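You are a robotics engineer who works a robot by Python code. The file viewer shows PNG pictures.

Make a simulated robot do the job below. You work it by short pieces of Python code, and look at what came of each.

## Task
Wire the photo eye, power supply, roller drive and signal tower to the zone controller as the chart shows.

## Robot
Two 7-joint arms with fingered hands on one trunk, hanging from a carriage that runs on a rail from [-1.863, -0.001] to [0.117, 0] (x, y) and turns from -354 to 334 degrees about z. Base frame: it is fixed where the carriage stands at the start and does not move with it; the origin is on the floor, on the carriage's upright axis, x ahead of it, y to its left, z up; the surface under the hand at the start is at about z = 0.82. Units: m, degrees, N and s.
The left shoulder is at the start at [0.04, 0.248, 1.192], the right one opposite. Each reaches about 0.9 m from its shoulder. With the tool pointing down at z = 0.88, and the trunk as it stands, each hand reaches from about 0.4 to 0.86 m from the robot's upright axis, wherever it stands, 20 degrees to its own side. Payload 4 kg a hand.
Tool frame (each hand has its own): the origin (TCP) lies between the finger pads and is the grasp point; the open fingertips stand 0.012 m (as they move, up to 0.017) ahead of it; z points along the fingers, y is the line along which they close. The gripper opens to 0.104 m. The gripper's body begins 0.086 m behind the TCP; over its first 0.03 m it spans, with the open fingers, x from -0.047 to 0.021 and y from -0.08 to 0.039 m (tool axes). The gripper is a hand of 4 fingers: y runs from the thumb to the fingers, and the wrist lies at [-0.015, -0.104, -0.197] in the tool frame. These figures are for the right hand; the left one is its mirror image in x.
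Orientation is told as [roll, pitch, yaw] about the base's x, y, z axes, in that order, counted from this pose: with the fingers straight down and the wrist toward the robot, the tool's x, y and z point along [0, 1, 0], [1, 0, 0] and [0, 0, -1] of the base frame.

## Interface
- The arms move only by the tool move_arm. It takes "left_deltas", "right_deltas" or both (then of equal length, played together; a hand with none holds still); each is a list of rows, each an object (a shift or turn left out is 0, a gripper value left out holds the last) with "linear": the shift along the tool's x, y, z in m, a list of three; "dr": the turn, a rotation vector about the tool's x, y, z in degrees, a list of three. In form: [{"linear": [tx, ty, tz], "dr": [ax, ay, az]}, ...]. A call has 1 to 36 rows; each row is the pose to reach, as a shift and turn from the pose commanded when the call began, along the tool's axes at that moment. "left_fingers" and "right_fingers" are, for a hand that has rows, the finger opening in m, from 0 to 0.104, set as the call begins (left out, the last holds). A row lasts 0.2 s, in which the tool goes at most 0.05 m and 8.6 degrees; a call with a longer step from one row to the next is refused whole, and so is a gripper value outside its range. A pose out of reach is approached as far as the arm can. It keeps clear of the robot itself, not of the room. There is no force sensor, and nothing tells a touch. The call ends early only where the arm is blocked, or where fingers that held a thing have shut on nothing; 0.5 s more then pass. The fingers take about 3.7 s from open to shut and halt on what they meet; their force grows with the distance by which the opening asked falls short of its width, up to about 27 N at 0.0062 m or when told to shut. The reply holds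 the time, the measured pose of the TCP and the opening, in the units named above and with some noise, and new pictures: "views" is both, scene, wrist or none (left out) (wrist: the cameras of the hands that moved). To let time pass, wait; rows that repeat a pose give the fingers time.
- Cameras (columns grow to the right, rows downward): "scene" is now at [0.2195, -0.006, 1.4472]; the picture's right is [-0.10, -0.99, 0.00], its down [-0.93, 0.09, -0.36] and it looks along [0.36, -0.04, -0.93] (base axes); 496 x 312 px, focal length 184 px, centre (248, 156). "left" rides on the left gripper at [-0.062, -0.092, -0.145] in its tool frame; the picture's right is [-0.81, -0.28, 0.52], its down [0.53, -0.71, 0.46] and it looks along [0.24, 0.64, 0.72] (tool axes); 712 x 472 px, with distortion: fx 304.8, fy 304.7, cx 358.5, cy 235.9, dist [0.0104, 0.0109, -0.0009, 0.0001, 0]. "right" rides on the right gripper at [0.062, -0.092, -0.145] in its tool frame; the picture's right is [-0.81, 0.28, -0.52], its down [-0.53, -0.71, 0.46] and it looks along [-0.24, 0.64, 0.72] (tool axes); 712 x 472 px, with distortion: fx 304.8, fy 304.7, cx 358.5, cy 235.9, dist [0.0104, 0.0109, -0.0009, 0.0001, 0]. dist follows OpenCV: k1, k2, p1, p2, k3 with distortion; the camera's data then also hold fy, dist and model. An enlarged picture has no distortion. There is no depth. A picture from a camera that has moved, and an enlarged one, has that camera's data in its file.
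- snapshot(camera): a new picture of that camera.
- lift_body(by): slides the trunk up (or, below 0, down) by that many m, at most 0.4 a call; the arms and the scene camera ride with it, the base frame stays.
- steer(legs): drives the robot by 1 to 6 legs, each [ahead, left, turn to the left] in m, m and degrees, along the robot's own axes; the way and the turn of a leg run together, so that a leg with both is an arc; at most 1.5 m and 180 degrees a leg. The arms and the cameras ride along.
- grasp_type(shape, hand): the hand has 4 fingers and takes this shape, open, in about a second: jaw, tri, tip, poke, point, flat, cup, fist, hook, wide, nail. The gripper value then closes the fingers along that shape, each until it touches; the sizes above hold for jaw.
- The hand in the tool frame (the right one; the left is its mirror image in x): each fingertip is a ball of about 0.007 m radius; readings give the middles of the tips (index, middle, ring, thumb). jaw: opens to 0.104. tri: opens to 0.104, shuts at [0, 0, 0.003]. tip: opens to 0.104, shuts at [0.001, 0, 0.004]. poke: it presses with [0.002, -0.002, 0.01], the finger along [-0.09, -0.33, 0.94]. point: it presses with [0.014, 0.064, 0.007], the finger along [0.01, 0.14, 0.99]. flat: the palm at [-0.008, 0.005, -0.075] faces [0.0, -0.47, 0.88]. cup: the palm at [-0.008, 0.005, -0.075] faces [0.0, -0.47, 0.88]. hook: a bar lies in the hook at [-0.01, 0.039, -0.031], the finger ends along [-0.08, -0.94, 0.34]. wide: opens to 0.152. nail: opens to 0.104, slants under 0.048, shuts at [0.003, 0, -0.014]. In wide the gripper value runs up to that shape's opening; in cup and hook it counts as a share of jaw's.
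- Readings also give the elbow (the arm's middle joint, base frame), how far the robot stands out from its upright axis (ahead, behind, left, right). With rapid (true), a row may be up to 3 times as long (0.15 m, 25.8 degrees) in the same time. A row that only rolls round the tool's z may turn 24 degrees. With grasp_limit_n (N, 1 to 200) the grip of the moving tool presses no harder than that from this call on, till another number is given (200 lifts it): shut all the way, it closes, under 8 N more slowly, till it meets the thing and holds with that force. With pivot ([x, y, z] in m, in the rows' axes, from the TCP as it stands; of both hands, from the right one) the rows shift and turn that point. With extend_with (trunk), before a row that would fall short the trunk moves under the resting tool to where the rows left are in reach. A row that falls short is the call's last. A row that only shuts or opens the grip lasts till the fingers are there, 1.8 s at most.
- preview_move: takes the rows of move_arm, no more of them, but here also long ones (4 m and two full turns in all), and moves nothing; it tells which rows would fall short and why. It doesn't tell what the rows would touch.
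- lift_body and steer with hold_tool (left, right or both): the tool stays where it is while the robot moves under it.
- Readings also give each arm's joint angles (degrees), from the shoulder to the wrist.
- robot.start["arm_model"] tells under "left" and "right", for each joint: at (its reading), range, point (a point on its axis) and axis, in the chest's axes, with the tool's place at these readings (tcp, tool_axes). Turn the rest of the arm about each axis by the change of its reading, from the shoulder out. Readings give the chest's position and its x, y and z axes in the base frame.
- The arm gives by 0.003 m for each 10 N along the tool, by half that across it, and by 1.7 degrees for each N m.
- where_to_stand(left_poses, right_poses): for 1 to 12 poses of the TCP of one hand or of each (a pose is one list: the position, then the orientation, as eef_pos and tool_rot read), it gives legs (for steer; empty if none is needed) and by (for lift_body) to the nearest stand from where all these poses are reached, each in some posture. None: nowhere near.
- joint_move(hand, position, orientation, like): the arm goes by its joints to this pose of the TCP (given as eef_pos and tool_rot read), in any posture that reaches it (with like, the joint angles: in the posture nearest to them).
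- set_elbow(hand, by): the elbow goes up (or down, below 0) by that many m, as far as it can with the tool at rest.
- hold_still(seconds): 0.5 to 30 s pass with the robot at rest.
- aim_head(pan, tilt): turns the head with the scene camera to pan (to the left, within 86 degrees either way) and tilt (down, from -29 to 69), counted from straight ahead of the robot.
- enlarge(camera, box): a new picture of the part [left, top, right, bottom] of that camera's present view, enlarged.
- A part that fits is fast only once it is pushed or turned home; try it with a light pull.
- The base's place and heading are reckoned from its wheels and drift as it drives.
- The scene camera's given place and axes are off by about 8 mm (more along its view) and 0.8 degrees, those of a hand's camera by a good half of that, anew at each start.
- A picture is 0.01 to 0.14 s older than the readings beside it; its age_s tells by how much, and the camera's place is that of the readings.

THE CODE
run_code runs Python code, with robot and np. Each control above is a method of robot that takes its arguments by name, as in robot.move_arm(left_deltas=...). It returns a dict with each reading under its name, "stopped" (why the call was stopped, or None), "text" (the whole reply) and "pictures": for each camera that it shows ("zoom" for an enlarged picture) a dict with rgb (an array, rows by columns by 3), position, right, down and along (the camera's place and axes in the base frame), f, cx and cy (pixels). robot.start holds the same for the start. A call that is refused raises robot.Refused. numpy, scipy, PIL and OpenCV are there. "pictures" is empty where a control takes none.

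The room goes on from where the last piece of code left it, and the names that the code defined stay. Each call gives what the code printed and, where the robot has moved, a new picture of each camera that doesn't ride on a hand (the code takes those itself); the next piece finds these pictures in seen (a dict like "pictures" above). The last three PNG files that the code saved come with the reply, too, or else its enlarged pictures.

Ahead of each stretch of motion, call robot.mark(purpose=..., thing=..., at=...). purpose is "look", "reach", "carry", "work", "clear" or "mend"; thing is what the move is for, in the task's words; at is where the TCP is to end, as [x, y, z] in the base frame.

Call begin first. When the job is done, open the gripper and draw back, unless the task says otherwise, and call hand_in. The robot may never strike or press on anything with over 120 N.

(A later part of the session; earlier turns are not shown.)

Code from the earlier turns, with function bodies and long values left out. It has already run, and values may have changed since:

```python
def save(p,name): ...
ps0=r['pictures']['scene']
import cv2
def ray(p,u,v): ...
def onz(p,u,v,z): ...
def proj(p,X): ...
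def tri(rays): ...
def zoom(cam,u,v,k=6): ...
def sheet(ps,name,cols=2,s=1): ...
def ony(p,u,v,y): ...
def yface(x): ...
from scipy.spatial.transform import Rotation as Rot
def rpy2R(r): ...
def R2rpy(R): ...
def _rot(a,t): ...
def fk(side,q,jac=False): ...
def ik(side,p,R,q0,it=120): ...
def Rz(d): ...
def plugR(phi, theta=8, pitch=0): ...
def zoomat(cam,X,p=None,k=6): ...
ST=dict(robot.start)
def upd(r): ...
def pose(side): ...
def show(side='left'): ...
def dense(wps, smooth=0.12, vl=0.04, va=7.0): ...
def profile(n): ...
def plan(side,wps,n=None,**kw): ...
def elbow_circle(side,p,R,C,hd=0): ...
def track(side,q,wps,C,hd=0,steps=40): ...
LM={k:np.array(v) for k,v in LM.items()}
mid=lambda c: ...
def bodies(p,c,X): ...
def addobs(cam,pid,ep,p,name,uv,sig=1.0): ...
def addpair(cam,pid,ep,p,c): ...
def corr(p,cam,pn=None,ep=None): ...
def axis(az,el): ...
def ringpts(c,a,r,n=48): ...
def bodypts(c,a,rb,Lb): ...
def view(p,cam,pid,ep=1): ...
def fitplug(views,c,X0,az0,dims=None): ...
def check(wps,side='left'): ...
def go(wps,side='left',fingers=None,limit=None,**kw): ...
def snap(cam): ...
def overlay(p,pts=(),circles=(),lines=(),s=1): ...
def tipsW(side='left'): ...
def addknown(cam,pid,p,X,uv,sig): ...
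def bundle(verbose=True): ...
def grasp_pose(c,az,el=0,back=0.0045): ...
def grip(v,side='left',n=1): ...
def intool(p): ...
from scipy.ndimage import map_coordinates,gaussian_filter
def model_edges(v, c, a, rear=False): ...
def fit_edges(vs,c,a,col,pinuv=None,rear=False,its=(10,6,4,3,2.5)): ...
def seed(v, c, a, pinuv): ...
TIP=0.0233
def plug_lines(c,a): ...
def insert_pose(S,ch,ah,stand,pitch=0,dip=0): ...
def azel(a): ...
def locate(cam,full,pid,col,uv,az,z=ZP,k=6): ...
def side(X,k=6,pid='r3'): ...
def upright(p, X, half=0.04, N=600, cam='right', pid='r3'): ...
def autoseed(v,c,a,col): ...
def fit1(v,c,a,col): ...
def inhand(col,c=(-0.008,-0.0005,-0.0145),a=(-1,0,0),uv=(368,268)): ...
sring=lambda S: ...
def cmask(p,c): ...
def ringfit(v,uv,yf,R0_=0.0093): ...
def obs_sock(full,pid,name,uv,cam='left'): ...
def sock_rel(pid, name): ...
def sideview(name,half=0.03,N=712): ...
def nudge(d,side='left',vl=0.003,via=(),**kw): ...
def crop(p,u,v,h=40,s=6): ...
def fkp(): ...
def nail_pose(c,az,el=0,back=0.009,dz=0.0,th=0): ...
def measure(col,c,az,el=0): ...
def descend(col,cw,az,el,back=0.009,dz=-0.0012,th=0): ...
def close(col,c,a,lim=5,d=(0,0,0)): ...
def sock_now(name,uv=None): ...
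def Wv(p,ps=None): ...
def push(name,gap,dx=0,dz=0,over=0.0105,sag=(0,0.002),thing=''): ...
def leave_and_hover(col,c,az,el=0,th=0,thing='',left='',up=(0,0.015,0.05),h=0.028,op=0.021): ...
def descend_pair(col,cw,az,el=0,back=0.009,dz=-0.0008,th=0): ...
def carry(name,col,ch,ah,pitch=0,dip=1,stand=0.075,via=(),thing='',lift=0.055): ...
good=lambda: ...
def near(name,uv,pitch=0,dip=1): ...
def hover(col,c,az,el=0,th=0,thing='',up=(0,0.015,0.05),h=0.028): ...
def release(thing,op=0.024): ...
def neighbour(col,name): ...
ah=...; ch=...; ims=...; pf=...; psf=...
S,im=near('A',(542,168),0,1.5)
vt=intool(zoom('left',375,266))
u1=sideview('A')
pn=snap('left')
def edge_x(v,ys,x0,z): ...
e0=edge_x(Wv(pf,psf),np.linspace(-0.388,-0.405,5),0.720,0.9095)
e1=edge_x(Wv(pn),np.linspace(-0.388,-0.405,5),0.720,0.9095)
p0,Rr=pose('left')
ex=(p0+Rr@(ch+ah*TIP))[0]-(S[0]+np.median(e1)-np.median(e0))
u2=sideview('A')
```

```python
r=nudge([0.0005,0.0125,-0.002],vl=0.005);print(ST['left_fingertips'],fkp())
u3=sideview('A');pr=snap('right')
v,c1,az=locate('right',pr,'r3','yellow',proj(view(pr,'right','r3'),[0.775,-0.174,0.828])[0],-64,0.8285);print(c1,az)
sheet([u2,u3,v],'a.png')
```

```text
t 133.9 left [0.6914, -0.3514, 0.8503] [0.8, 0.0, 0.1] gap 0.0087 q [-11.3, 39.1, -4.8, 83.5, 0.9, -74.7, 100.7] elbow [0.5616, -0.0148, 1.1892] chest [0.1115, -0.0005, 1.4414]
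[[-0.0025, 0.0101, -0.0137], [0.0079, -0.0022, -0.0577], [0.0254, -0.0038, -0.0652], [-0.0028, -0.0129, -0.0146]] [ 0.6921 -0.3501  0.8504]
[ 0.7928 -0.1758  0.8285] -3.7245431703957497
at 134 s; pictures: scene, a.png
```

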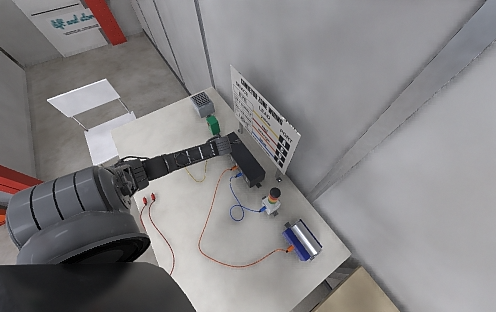

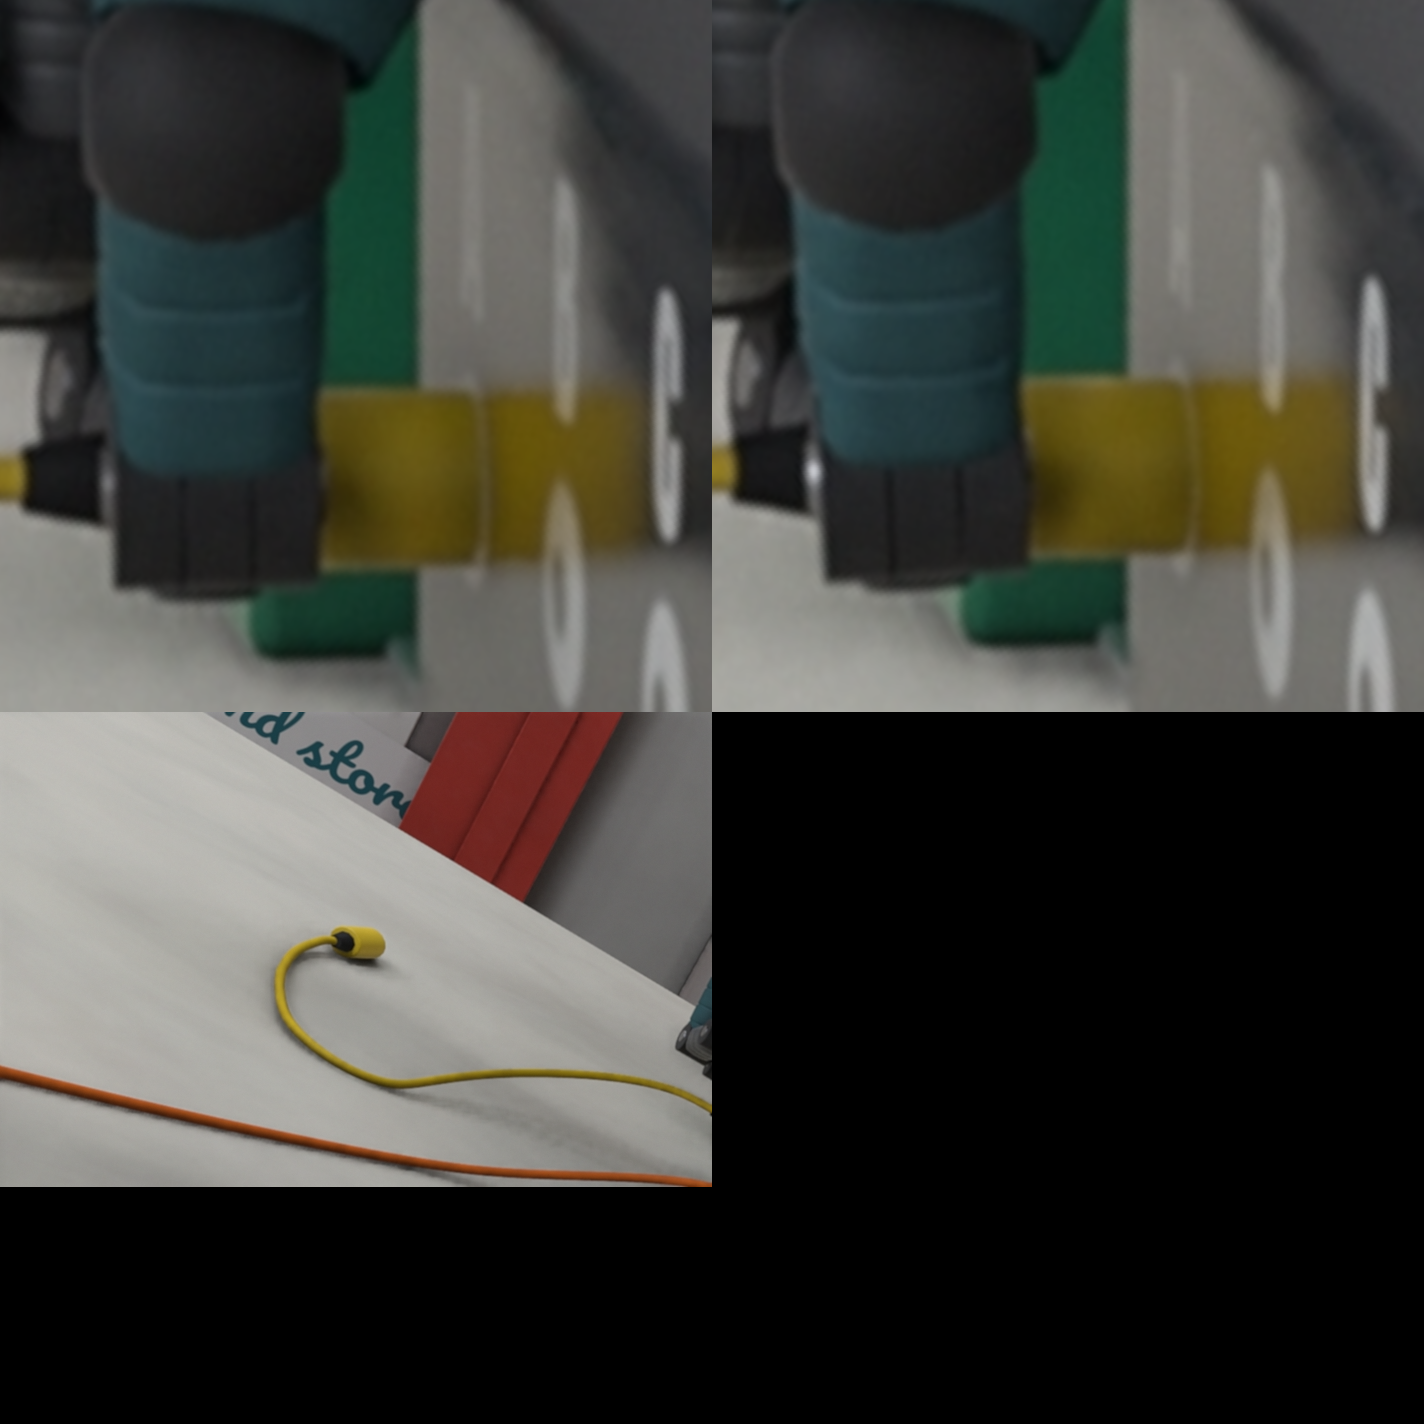

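```python
release('yellow lead plug in port A',0.024)
c1=np.array([0.782,-0.174,0.8275])
cw,(az,el),im,full,ok=hover('yellow',c1,-12,th=3,thing='yellow lead, other plug',h=0.035)
sheet([im,full,sideview('A',0.03,475)],'a.png')
```

```text
t 135.1 left [0.6926, -0.3501, 0.8499] [0.8, 0.0, 0.1] gap 0.0245 q [-11.5, 39.1, -4.8, 83.7, 0.9, -74.7, 100.8] elbow [0.5584, -0.015, 1.1917] chest [0.1114, -0.0002, 1.4415]
[[-0.0022, 0.0188, -0.014], [0.0073, -0.0038, -0.0487], [0.0242, -0.0075, -0.0558], [-0.0015, -0.0204, -0.0153]]
pred q [-13.  29.  25.  71.   6. -99. 138.] margins [ 48.  52. 122.  50. 158.  14.  34.] elbow min [ 0.53 -0.01  1.17] max [0.57 0.01 1.2 ]
t 138.5 left [0.7716, -0.169, 0.8491] [-2.9, 0.0, 77.9] gap 0.0241 q [-13.7, 29.8, 25.1, 71.3, 6.8, -99.3, 137.9] elbow [0.5267, 0.0035, 1.1669] chest [0.1127, 0.0002, 1.4403]
plug [ 0.8    -0.1774  0.8299] [-18.3691  -0.1738] 0.21 77
at 139 s; pictures: scene, a.png
```

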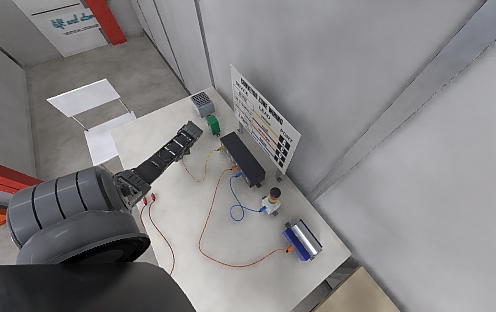

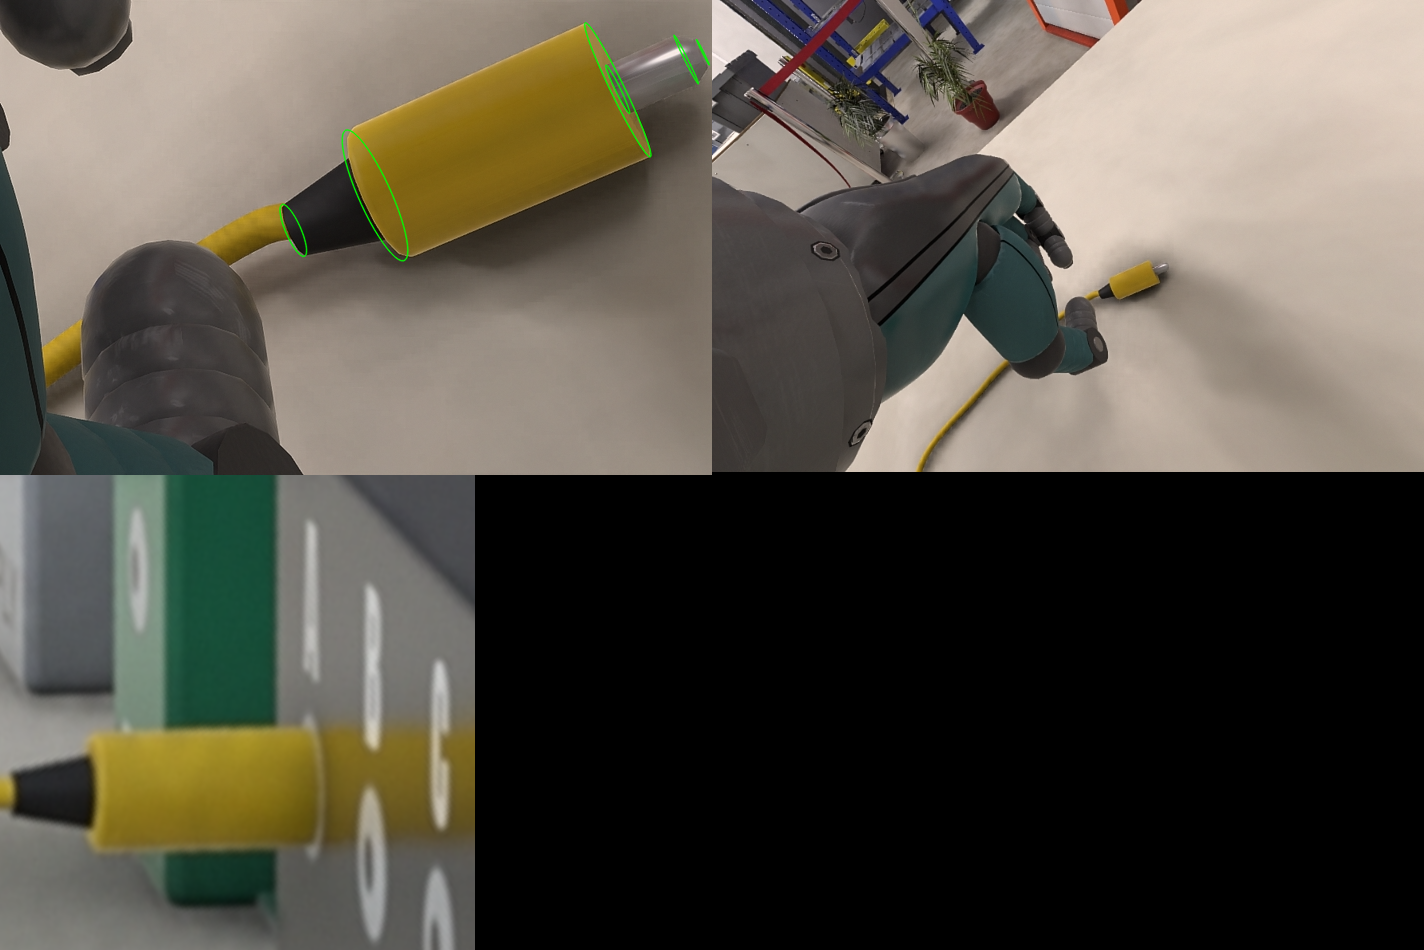

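```python
ch,ah,vt=descend('yellow',cw,az,0,dz=-0.001,th=3);ims=[overlay(vt,lines=plug_lines(ch,ah))]
if abs(ch[2]+0.0152)<0.0013 and abs(ch[0]+0.0113)<0.0017:
    ch,ah,vt=close('yellow',ch,ah)
    if good():
        ch,ah,vt=carry('eye','yellow',ch,ah,pitch=0,dip=1,thing='yellow lead plug to the photo eye',lift=0.045)
    ims.append(overlay(vt,lines=plug_lines(ch,ah)))
    pf=snap('left');psf=pose('left');ims+=[overlay(corr(pf,'left'),pts=[LM['eye']]),snap('right')]
sheet(ims,'a.png')
```

```text
pred q [-10.  31.  21.  62.   5. -90. 134.] margins [ 52.  53. 122.  60. 157.  16.  34.] elbow min [ 0.53 -0.02  1.17] max [0.54 0.   1.17]
t 140.4 left [0.7897, -0.1738, 0.813] [-3.1, 0.0, 72.0] gap 0.0241 q [-9.6, 31.2, 21.3, 60.9, 5.0, -89.7, 134.2] elbow [0.5391, -0.0187, 1.1679] chest [0.1127, 0.0001, 1.4403]
in hand [-10.5286   0.0977 -13.8136] [-0.9983 -0.0064  0.0573] 0.22 78 tip [-33.7899  -0.0505 -12.4797]
at 140 s; pictures: scene, a.png
```

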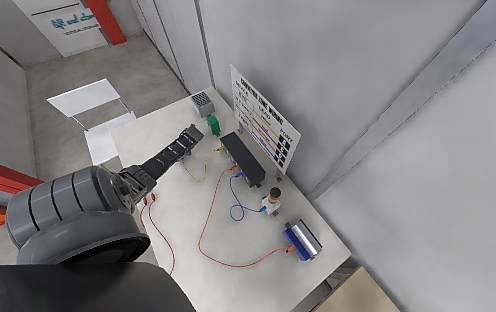

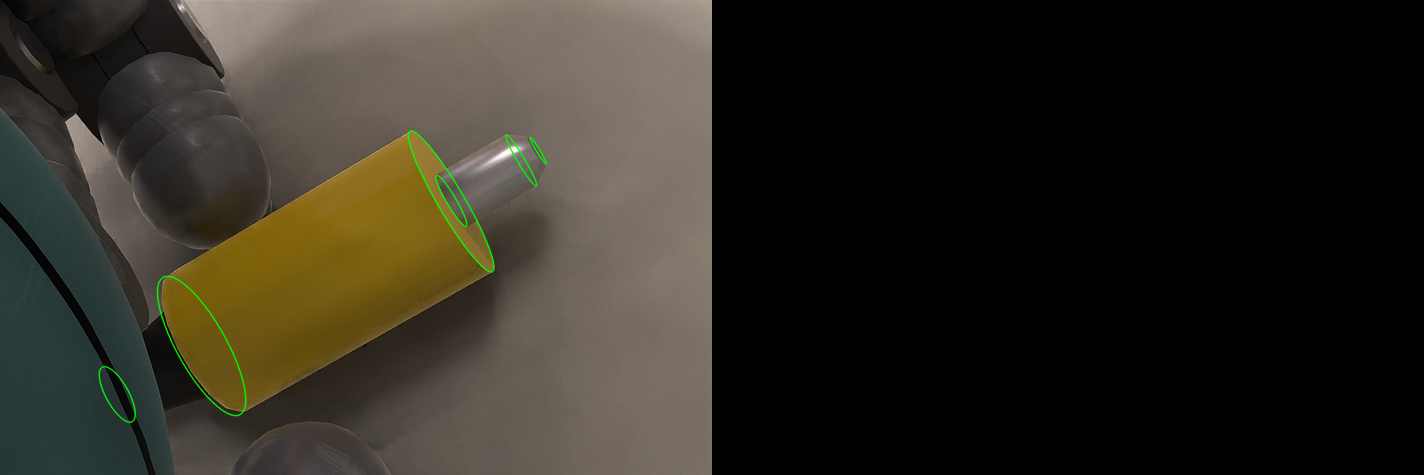

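```python
ch,ah,vt=close('yellow',ch,ah);ims=[overlay(vt,lines=plug_lines(ch,ah))]
if good():
    ch,ah,vt=carry('eye','yellow',ch,ah,pitch=0,dip=1,thing='yellow lead plug to the photo eye',lift=0.045)
    ims.append(overlay(vt,lines=plug_lines(ch,ah)))
    pf=snap('left');psf=pose('left');ims+=[overlay(corr(pf,'left'),pts=[LM['eye']]),snap('right')]
sheet(ims,'a.png')
```

```text
t 141.7 left [0.7897, -0.1736, 0.813] [-3.1, 0.0, 72.0] gap 0.0102 q [-9.6, 31.2, 21.3, 60.9, 5.0, -89.7, 134.2] elbow [0.5391, -0.0187, 1.1679] chest [0.1127, 0.0002, 1.4403]
[[-0.0042, 0.0107, -0.0131], [0.0082, -0.0036, -0.0513], [0.0248, -0.0069, -0.0605], [-0.0027, -0.0149, -0.0148]]
in hand [-11.8558  -3.0575 -14.6353] [-0.9964  0.0386  0.0756] 0.05 74 tip [-35.0716  -2.1574 -12.873 ]
pred q [-24.  46.  10.  71.  12. -50.  90.] margins [ 36.  54. 124.  59. 151.  20.  38.] elbow min [ 0.54 -0.02  1.17] max [0.6  0.05 1.24]
t 145.2 left [0.8463, -0.2727, 0.8516] [-3.1, 0.1, -2.4] gap 0.0101 q [-23.0, 45.9, 10.4, 70.7, 12.0, -50.1, 88.9] elbow [0.5951, 0.0219, 1.2277] chest [0.1124, -0.0005, 1.4413]
[[-0.0033, 0.0109, -0.014], [0.0077, -0.0029, -0.0567], [0.025, -0.005, -0.0641], [-0.0028, -0.0143, -0.0149]]
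in hand [-11.1848  -2.4125 -13.3349] [-0.9962  0.0186  0.0856] 0.18 76 tip [-34.3952  -1.9797 -11.3398]
at 145 s; pictures: scene, a.png
```

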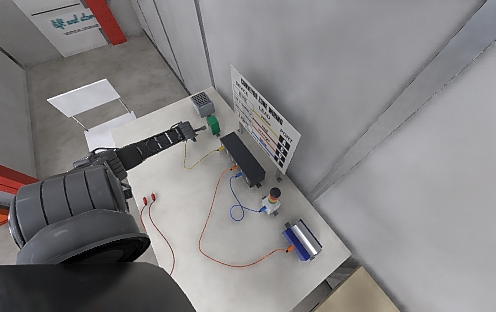

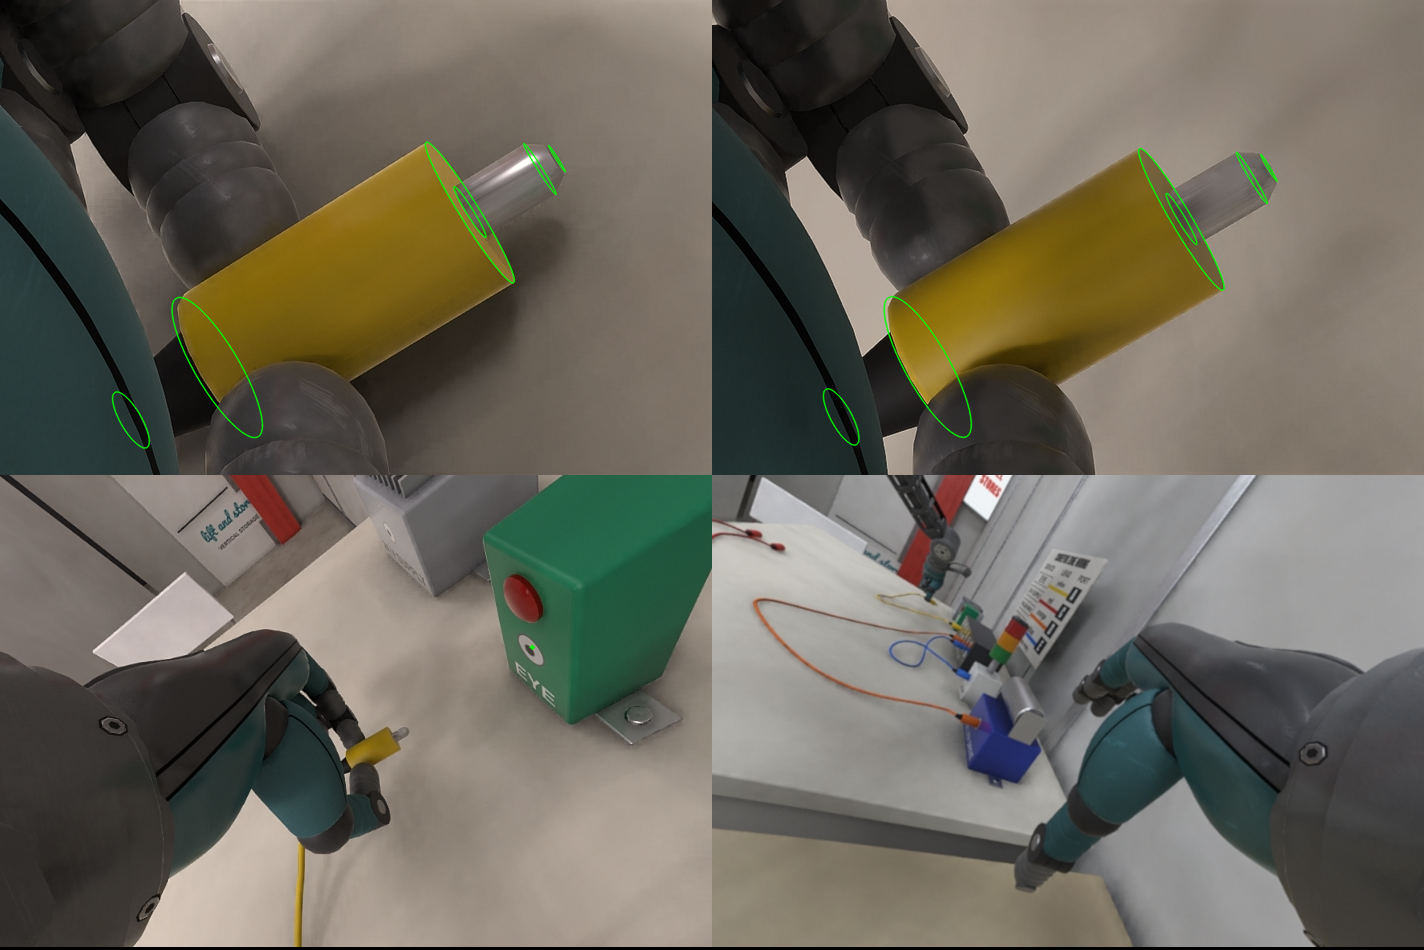

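```python
zb0=Wv(zoom('left',639,239))
S,im=near('eye',(531,175),0,1)
vt=intool(zoom('left',375,266));pn=snap('left')
B0=onz(Wv(pf,psf),639,239,0.826);zb1=Wv(zoom('left',*proj(Wv(pn),B0)[0]))
def topview(v,X,half=0.016,N=320):
    g=np.linspace(-half,half,N);xx,yy=np.meshgrid(g,g);M=(proj(v,X+np.c_[xx.ravel(),yy.ravel(),np.zeros(N*N)])-0.5).reshape(N,N,2).astype(np.float32)
    return cv2.remap(np.ascontiguousarray(v['rgb']),M[...,0],M[...,1],cv2.INTER_CUBIC)
u1=sideview('eye');sheet([u1,np.hstack([topview(zb0,B0),topview(zb1,B0)]),overlay(vt,lines=plug_lines(ch,ah)),pn],'a.png')
```

```text
socket by size [ 0.846  -0.3811  0.862 ] by height [ 0.8436 -0.3796  0.8655] map [ 0.8448 -0.3809  0.8655] fit 0.31
pred q [ -7.  44.   3.  61.   9. -52.  87.] margins [ 43.  67. 137.  59. 152.  63.  83.] elbow min [ 0.59 -0.04  1.21] max [0.6  0.02 1.23]
aim [ 0.8467 -0.3424  0.8511] [-3.9125 -0.0178 -1.0647]
t 147.1 left [0.848, -0.3419, 0.8517] [-4.2, 0.2, -1.1] gap 0.0101 q [-6.9, 44.9, 3.1, 60.9, 10.3, -51.8, 87.1] elbow [0.588, -0.0401, 1.2097] chest [0.1114, 0.0004, 1.4401]
tip-socket by reading [1.3305 4.5656 0.7464] by joints [0.1227 4.3092 0.2163]
at 147 s; pictures: scene, a.png
```

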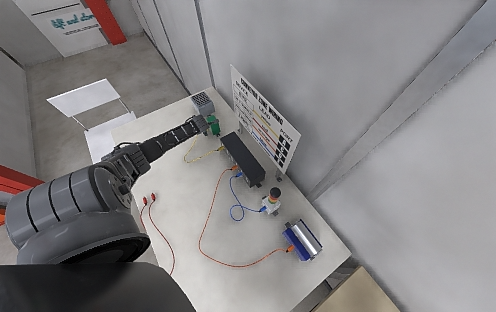

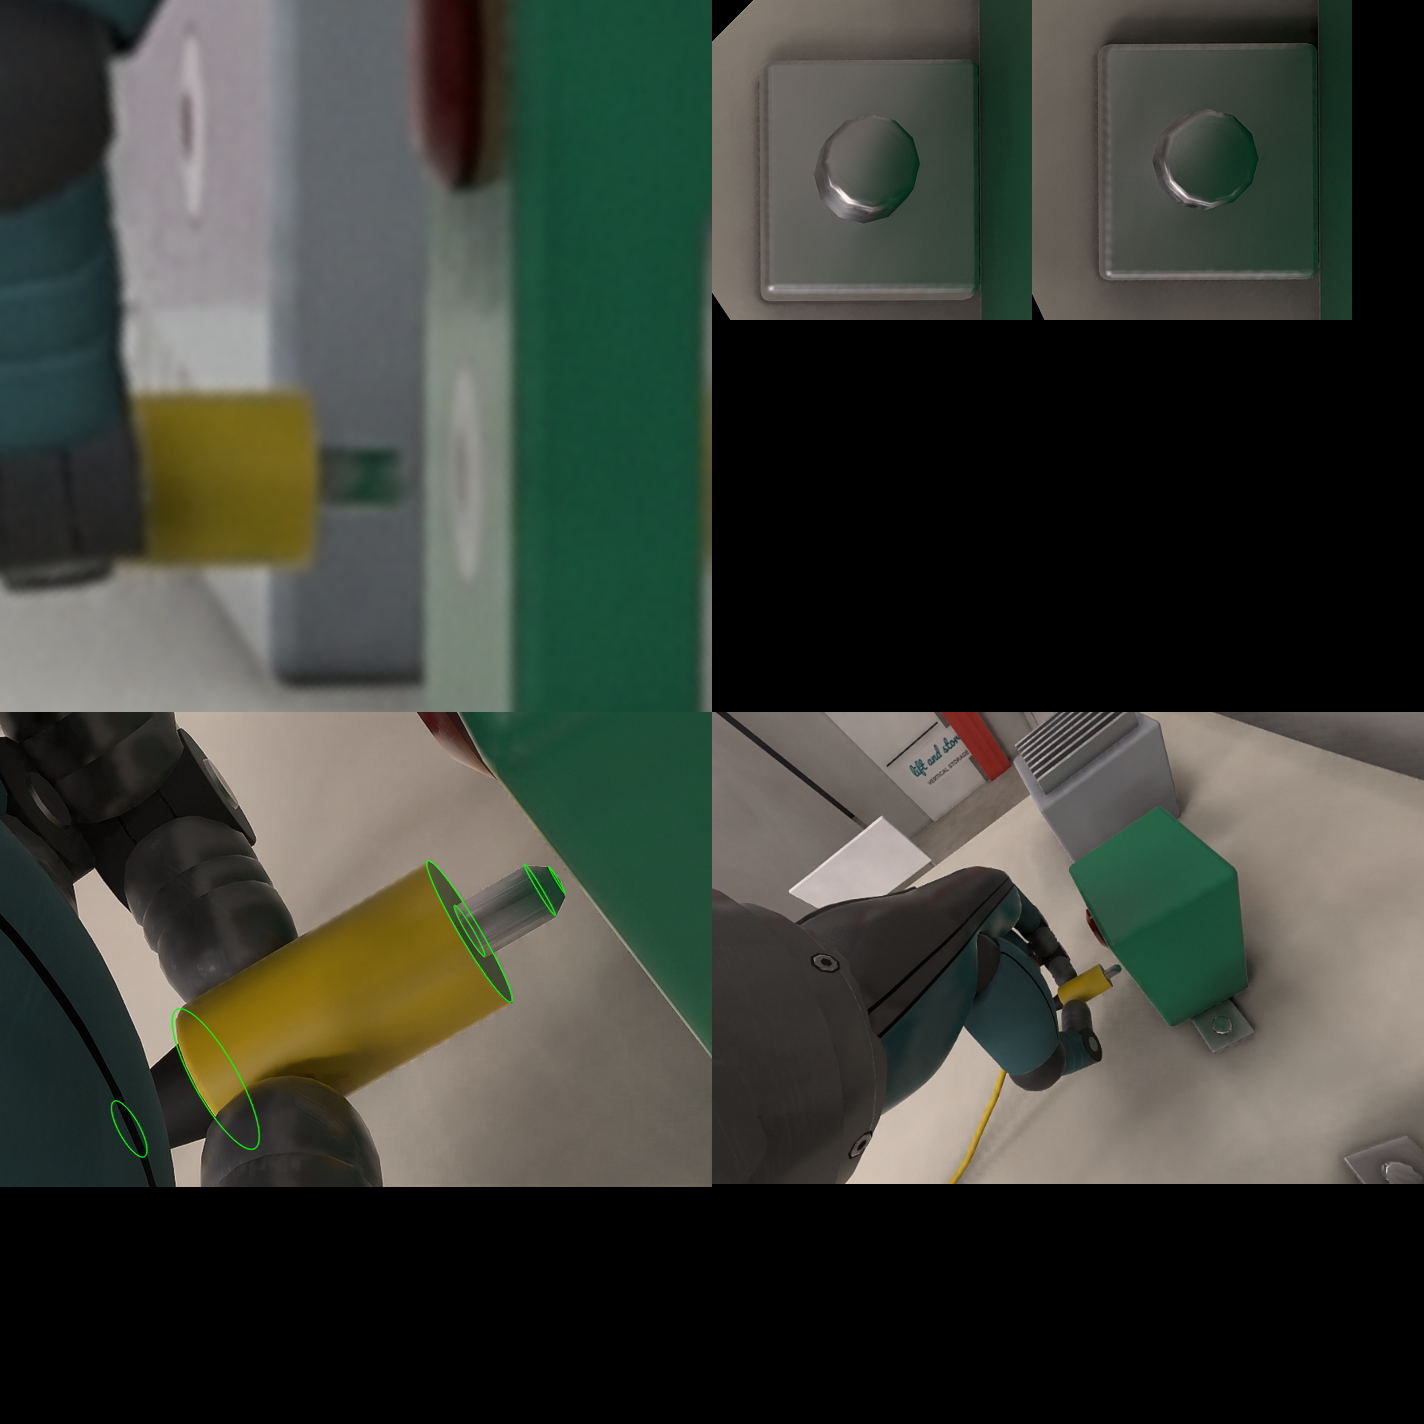

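```python
push('eye',0.0047,0.0004,0.0002,over=0.011,sag=(-0.001,0.0017),thing='yellow lead plug into the photo eye')
u2=sideview('eye');sheet([u1,u2,zoom('left',385,266,4)],'a.png')
```

```text
before [ 0.8468 -0.3406  0.8501] [0.1114, 0.0004, 1.4401]
t 149.1 left [0.8496, -0.3564, 0.8514] [-3.7, 0.1, -0.7] gap 0.0079 q [-1.7, 44.0, 1.4, 57.0, 9.1, -52.3, 85.8] elbow [0.5841, -0.0583, 1.2094] chest [0.1115, 0.0008, 1.4426]
[[-0.004, 0.0107, -0.0138], [0.0084, -0.0022, -0.0585], [0.0245, -0.0037, -0.0655], [-0.0002, -0.0126, -0.0145]] [ 0.8483 -0.3586  0.8529]
at 149 s; pictures: scene, a.png
```

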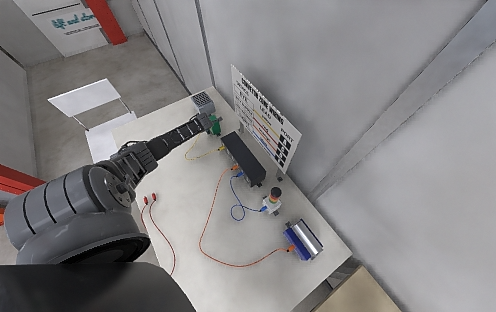

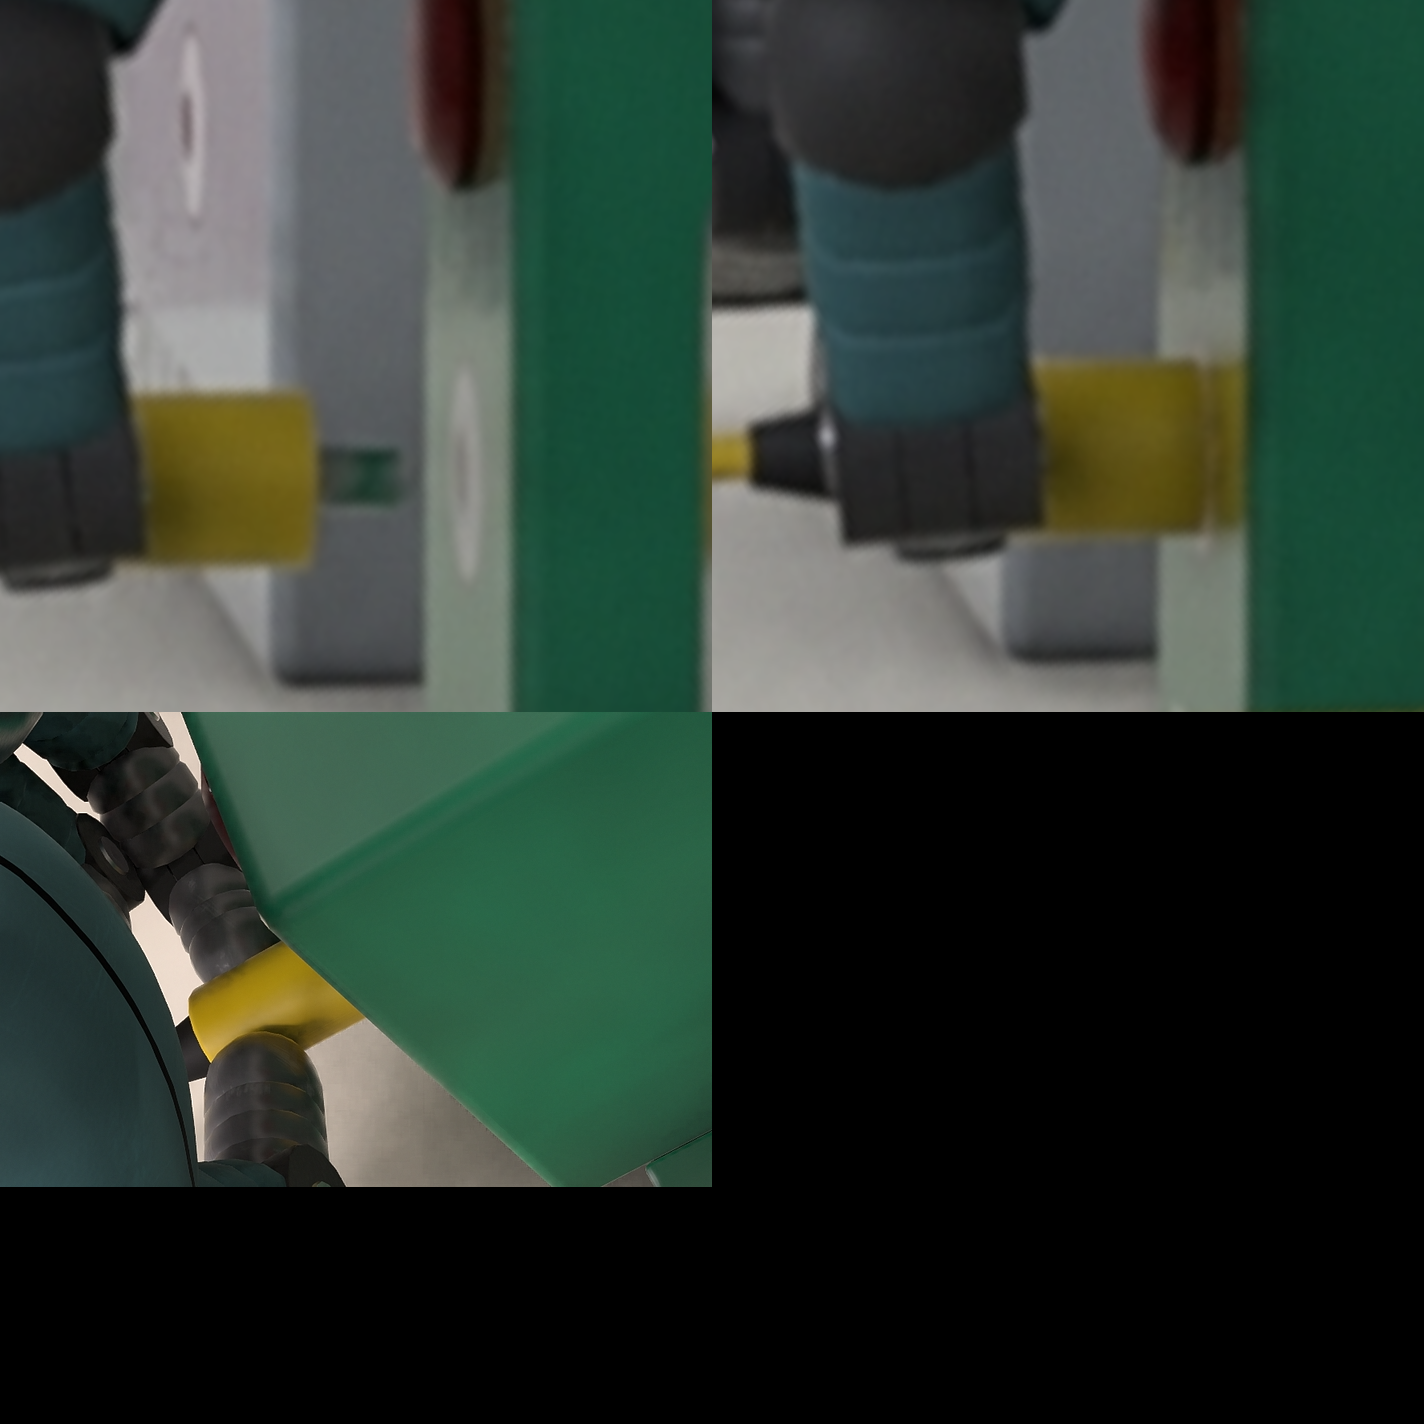

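```python
r=nudge([0.001,0.013,-0.0017],vl=0.005);print(ST['left_fingertips'],fkp())
u3=sideview('eye');ps=snap('scene');zr=zoomat('scene',np.array([0.52,0.06,0.83]),corr(ps,'scene'),3)
# length of the red cord from the start picture
pts=[(655,345),(632,360),(621,400),(624,460),(626,520),(620,565),(611,598),(622,611),(650,604),(675,575),(686,530),(680,485),(662,435),(652,395),(660,360),(684,345)]
P=np.array([onz(view(ps0,'scene','s0',0),u/3,v/3,0.822) for u,v in pts]);print('red length',np.linalg.norm(np.diff(P,axis=0),axis=1).sum())
sheet([u2,u3,zr],'a.png')
```

```text
t 150.1 left [0.8477, -0.3543, 0.8508] [-4.2, 0.2, -1.1] gap 0.0075 q [-3.6, 44.2, 2.2, 58.5, 9.5, -51.9, 86.1] elbow [0.5874, -0.0495, 1.2054] chest [0.1125, 0.0005, 1.4416]
[[-0.004, 0.0107, -0.0138], [0.0084, -0.0022, -0.0585], [0.0245, -0.0037, -0.0655], [-0.003, -0.0131, -0.0152]] [ 0.8472 -0.3533  0.8517]
red length 0.7560050002359591
at 150 s; pictures: scene, a.png
```

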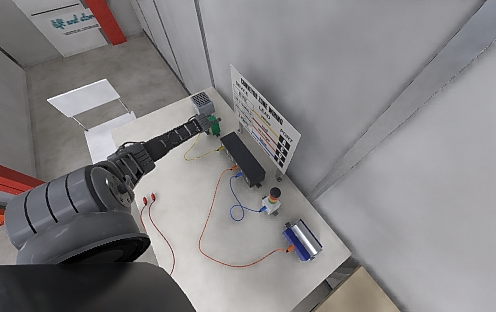

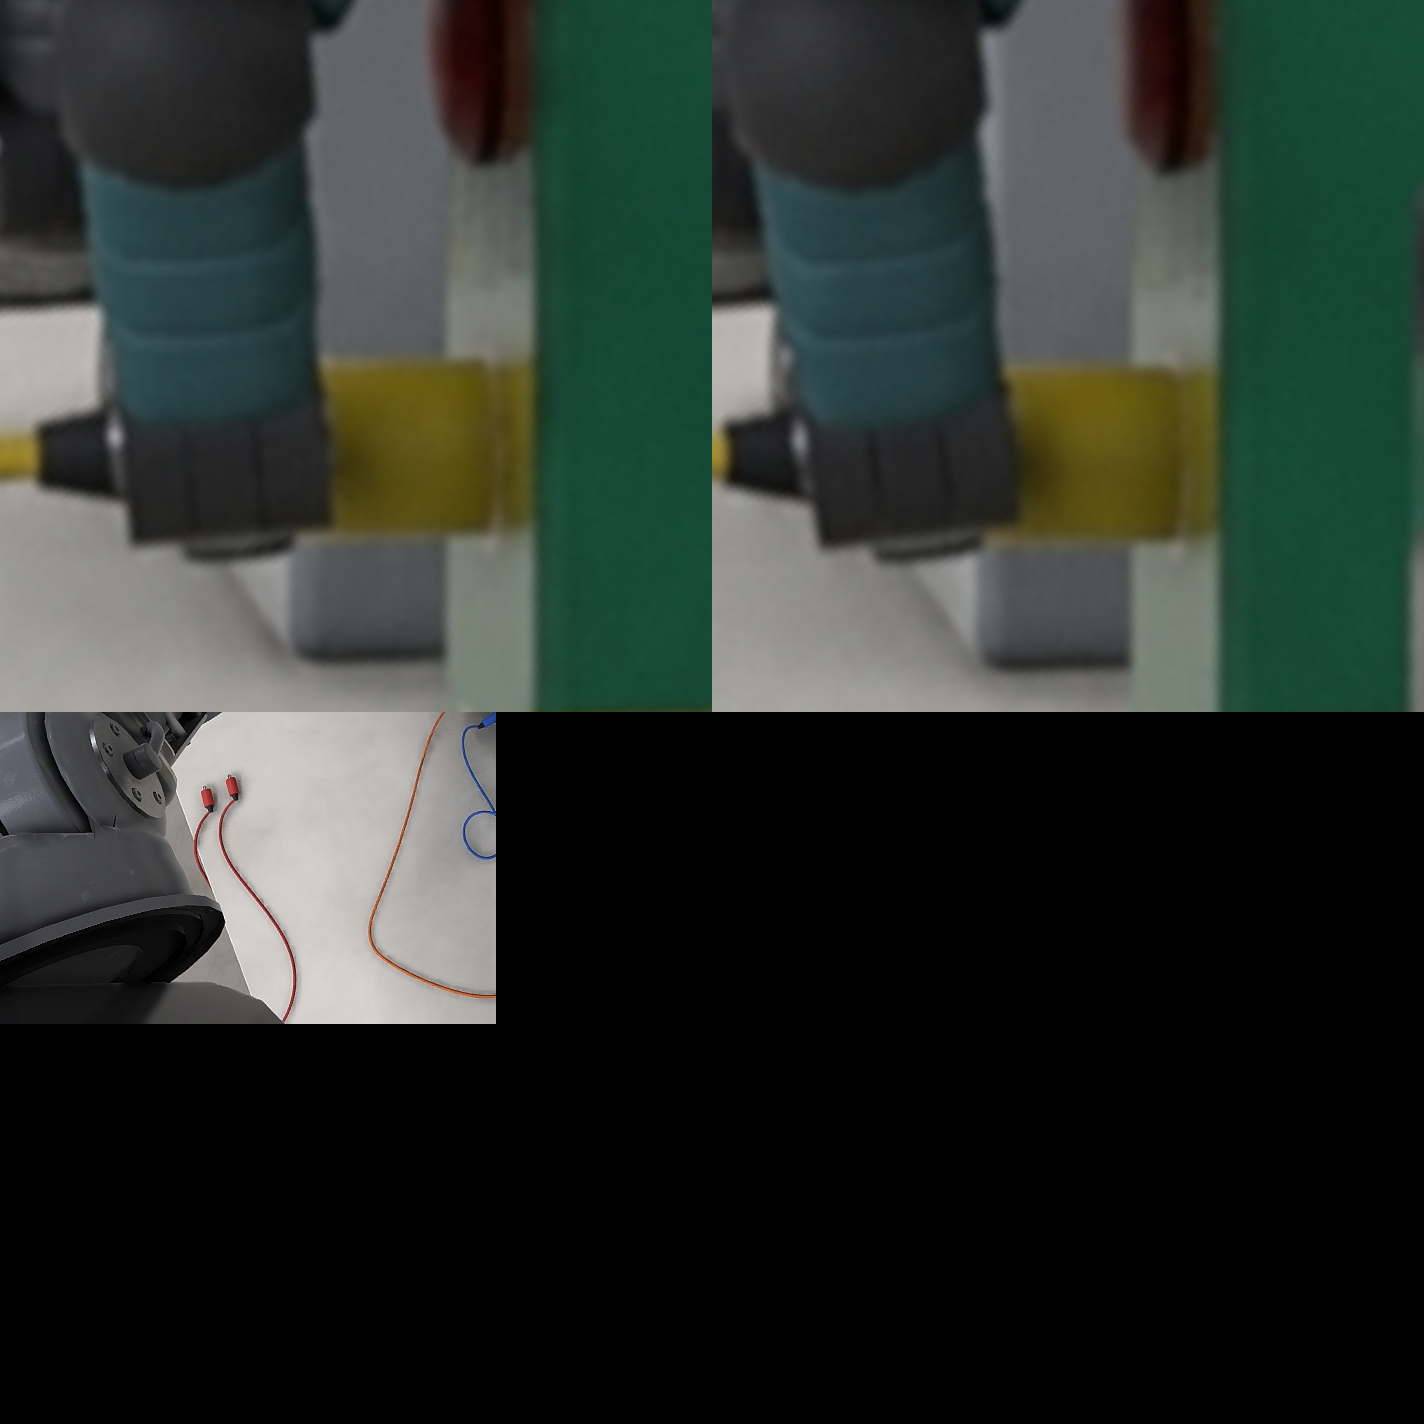

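```python
release('yellow lead plug in the photo eye',0.021)
c1=np.array([0.655,0.0349,0.8275])
cw,(az,el),im,full,ok=hover('red',c1,-5.3,th=3,thing='red lead plug',up=(0,0.025,0.05))
ims=[im,full]
def descend_pair(col,cw,az,path,el=0,back=0.009,dz=-0.0008,th=0):
    g,Rg=nail_pose(cw,az,el,back,dz,th);s=Rg[:,1];up=np.array([0,0,1.]);p0,Rr=pose('left')
    dr=np.degrees(Rot.from_matrix(Rr.T@Rg).as_rotvec());rows=[]
    for i,(a,b) in enumerate(path): rows.append(dict(linear=(Rr.T@(g+s*a*1e-3+up*b*1e-3-p0)).round(5).tolist(),dr=(dr*(0.5 if i==0 else 1)).round(3).tolist()))
    upd(robot.move_arm(left_deltas=rows));show();print(g)
    return inhand(col,[-0.0022-back,-0.001,-0.015],[-np.cos(np.radians(th)),0,np.sin(np.radians(th))],uv=(375,266))
if ok and abs(cw[2]-0.8275)<0.003 and abs(el)<3:
    ch,ah,vt=descend_pair('red',cw,az,[(-1.5,22),(-3.2,14),(-3.7,8.5),(-4.5,5.5),(-7,4),(-9.5,2),(-10.8,0.5),(-10.8,0),(-9,0),(-7.5,0)],th=3);ims+=[overlay(vt,lines=plug_lines(ch,ah)),snap('left')]
sheet(ims,'a.png')
```

```text
t 151.4 left [0.8463, -0.3531, 0.8524] [-4.2, 0.2, -1.1] gap 0.022 q [-3.8, 44.2, 2.2, 58.7, 9.5, -51.9, 86.2] elbow [0.5857, -0.05, 1.2094] chest [0.1123, 0.0004, 1.4416]
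[[-0.0021, 0.0187, -0.0137], [0.0094, -0.0044, -0.048], [0.0255, -0.0075, -0.0559], [-0.0025, -0.0191, -0.0146]]
pred q [-46.   7.  35. 102.   6. -94. 144.] margins [ 19.  30. 112.  39. 151.  20.  28.] elbow min [ 0.41 -0.05  1.2 ] max [0.6  0.18 1.23]
t 155.1 left [0.6441, 0.0364, 0.8387] [-3.4, -0.2, 84.6] gap 0.0221 q [-46.4, 7.1, 34.2, 101.1, 5.8, -93.5, 145.0] elbow [0.4143, 0.1771, 1.205] chest [0.1123, 0.0004, 1.4421]
plug [0.6539 0.0361 0.8265] [-6.025  -0.1686] 0.04 76
t 157.6 left [0.6443, 0.0315, 0.8132] [-2.9, 0.0, 84.2] gap 0.0221 q [-43.3, 7.6, 32.8, 95.6, 4.8, -90.7, 144.7] elbow [0.4168, 0.1683, 1.1912] chest [0.1123, 0.0005, 1.4421]
[0.6436 0.0384 0.8111]
in hand [-11.3912  -0.8722 -14.124 ] [-0.9985  0.0203  0.0504] 0.16 76 tip [-34.6567  -0.3986 -12.9486]
at 158 s; pictures: scene, a.png
```

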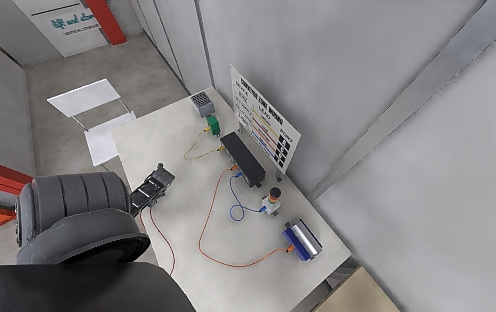

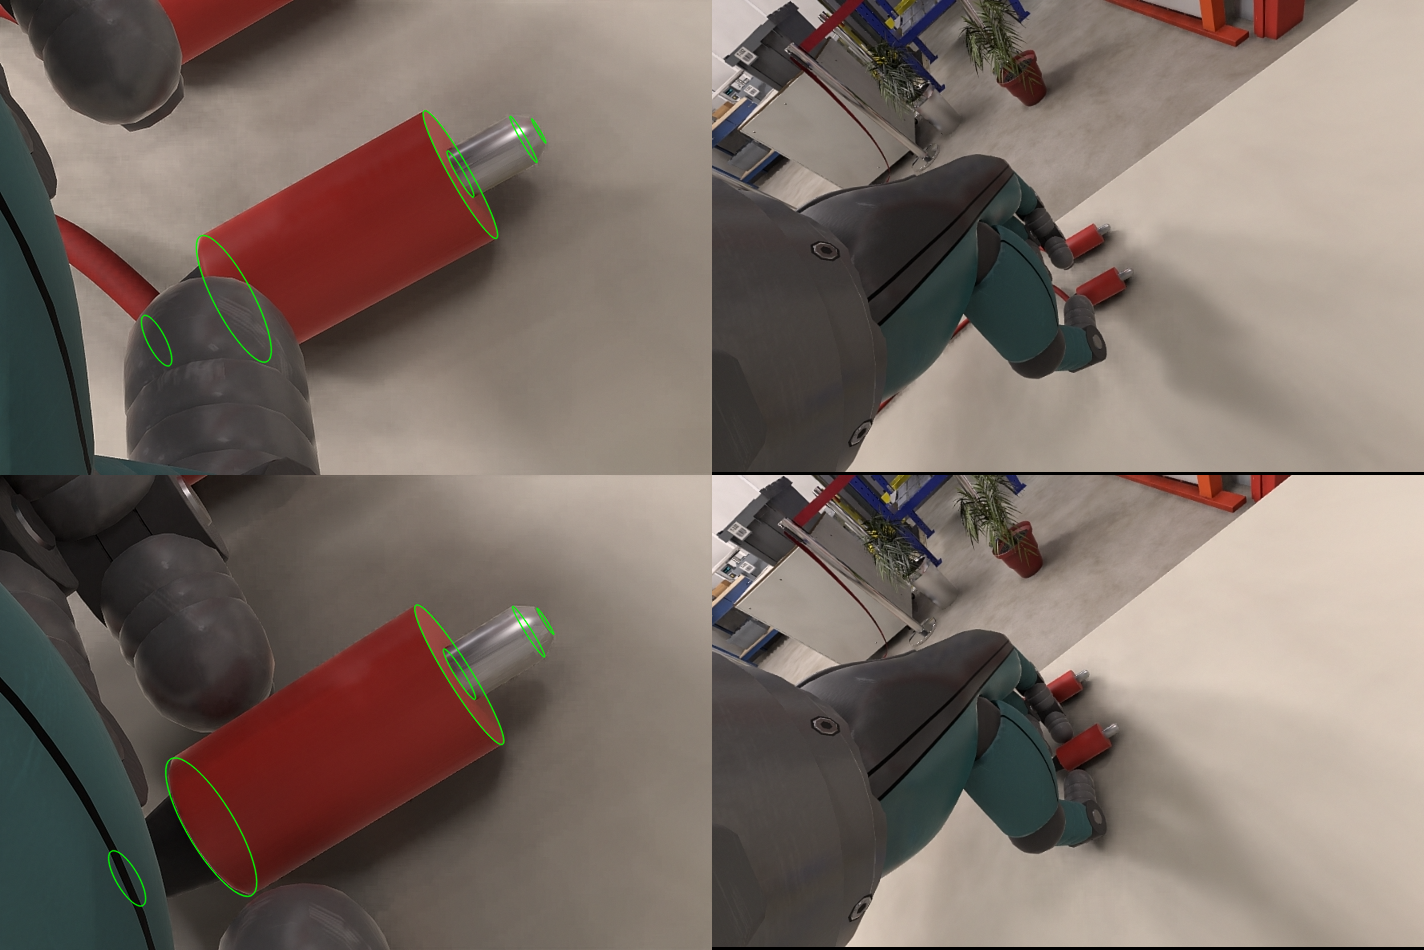

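```python
ch,ah,vt=close('red',ch,ah);ims=[overlay(vt,lines=plug_lines(ch,ah))]
if good():
    ch,ah,vt=carry('C','red',ch,ah,pitch=-22,thing='red lead plug to port C');ims.append(overlay(vt,lines=plug_lines(ch,ah)))
    pf=snap('left');psf=pose('left');ims+=[overlay(corr(pf,'left'),pts=[LM['C']]),snap('right')]
sheet(ims,'a.png')
```

```text
t 158.7 left [0.6443, 0.0313, 0.8129] [-2.9, 0.0, 84.2] gap 0.0119 q [-43.3, 7.6, 32.8, 95.5, 4.8, -90.7, 144.7] elbow [0.4169, 0.1623, 1.1943] chest [0.1123, 0.0004, 1.4421]
[[-0.0036, 0.0119, -0.0144], [0.0089, -0.0041, -0.0525], [0.0254, -0.0063, -0.0602], [-0.0025, -0.0139, -0.0156]]
in hand [-11.9847  -2.314  -14.5972] [-0.9981 -0.0236  0.0563] 0.22 74 tip [-35.2413  -2.8645 -13.2856]
pred q [-31.  33.   9. 102.  19. -73.  95.] margins [ 18.  30. 113.  32. 145.  19.  27.] elbow min [0.42 0.08 1.19] max [0.54 0.18 1.21]
t 162.7 left [0.592, -0.2707, 0.8518] [-1.7, 22.2, 1.7] gap 0.0112 q [-31.6, 33.2, 9.4, 101.9, 19.1, -72.8, 95.1] elbow [0.5415, 0.0798, 1.1953] chest [0.1122, 0.0004, 1.4414]
[[-0.0023, 0.0125, -0.0143], [0.0081, -0.003, -0.0563], [0.0254, -0.005, -0.0639], [-0.0033, -0.0139, -0.0148]]
in hand [-10.476   -1.8652 -14.1691] [-0.9958  0.0343  0.0852] 0.27 51 tip [-33.6774  -1.0652 -12.1828]
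at 163 s; pictures: scene, a.png
```

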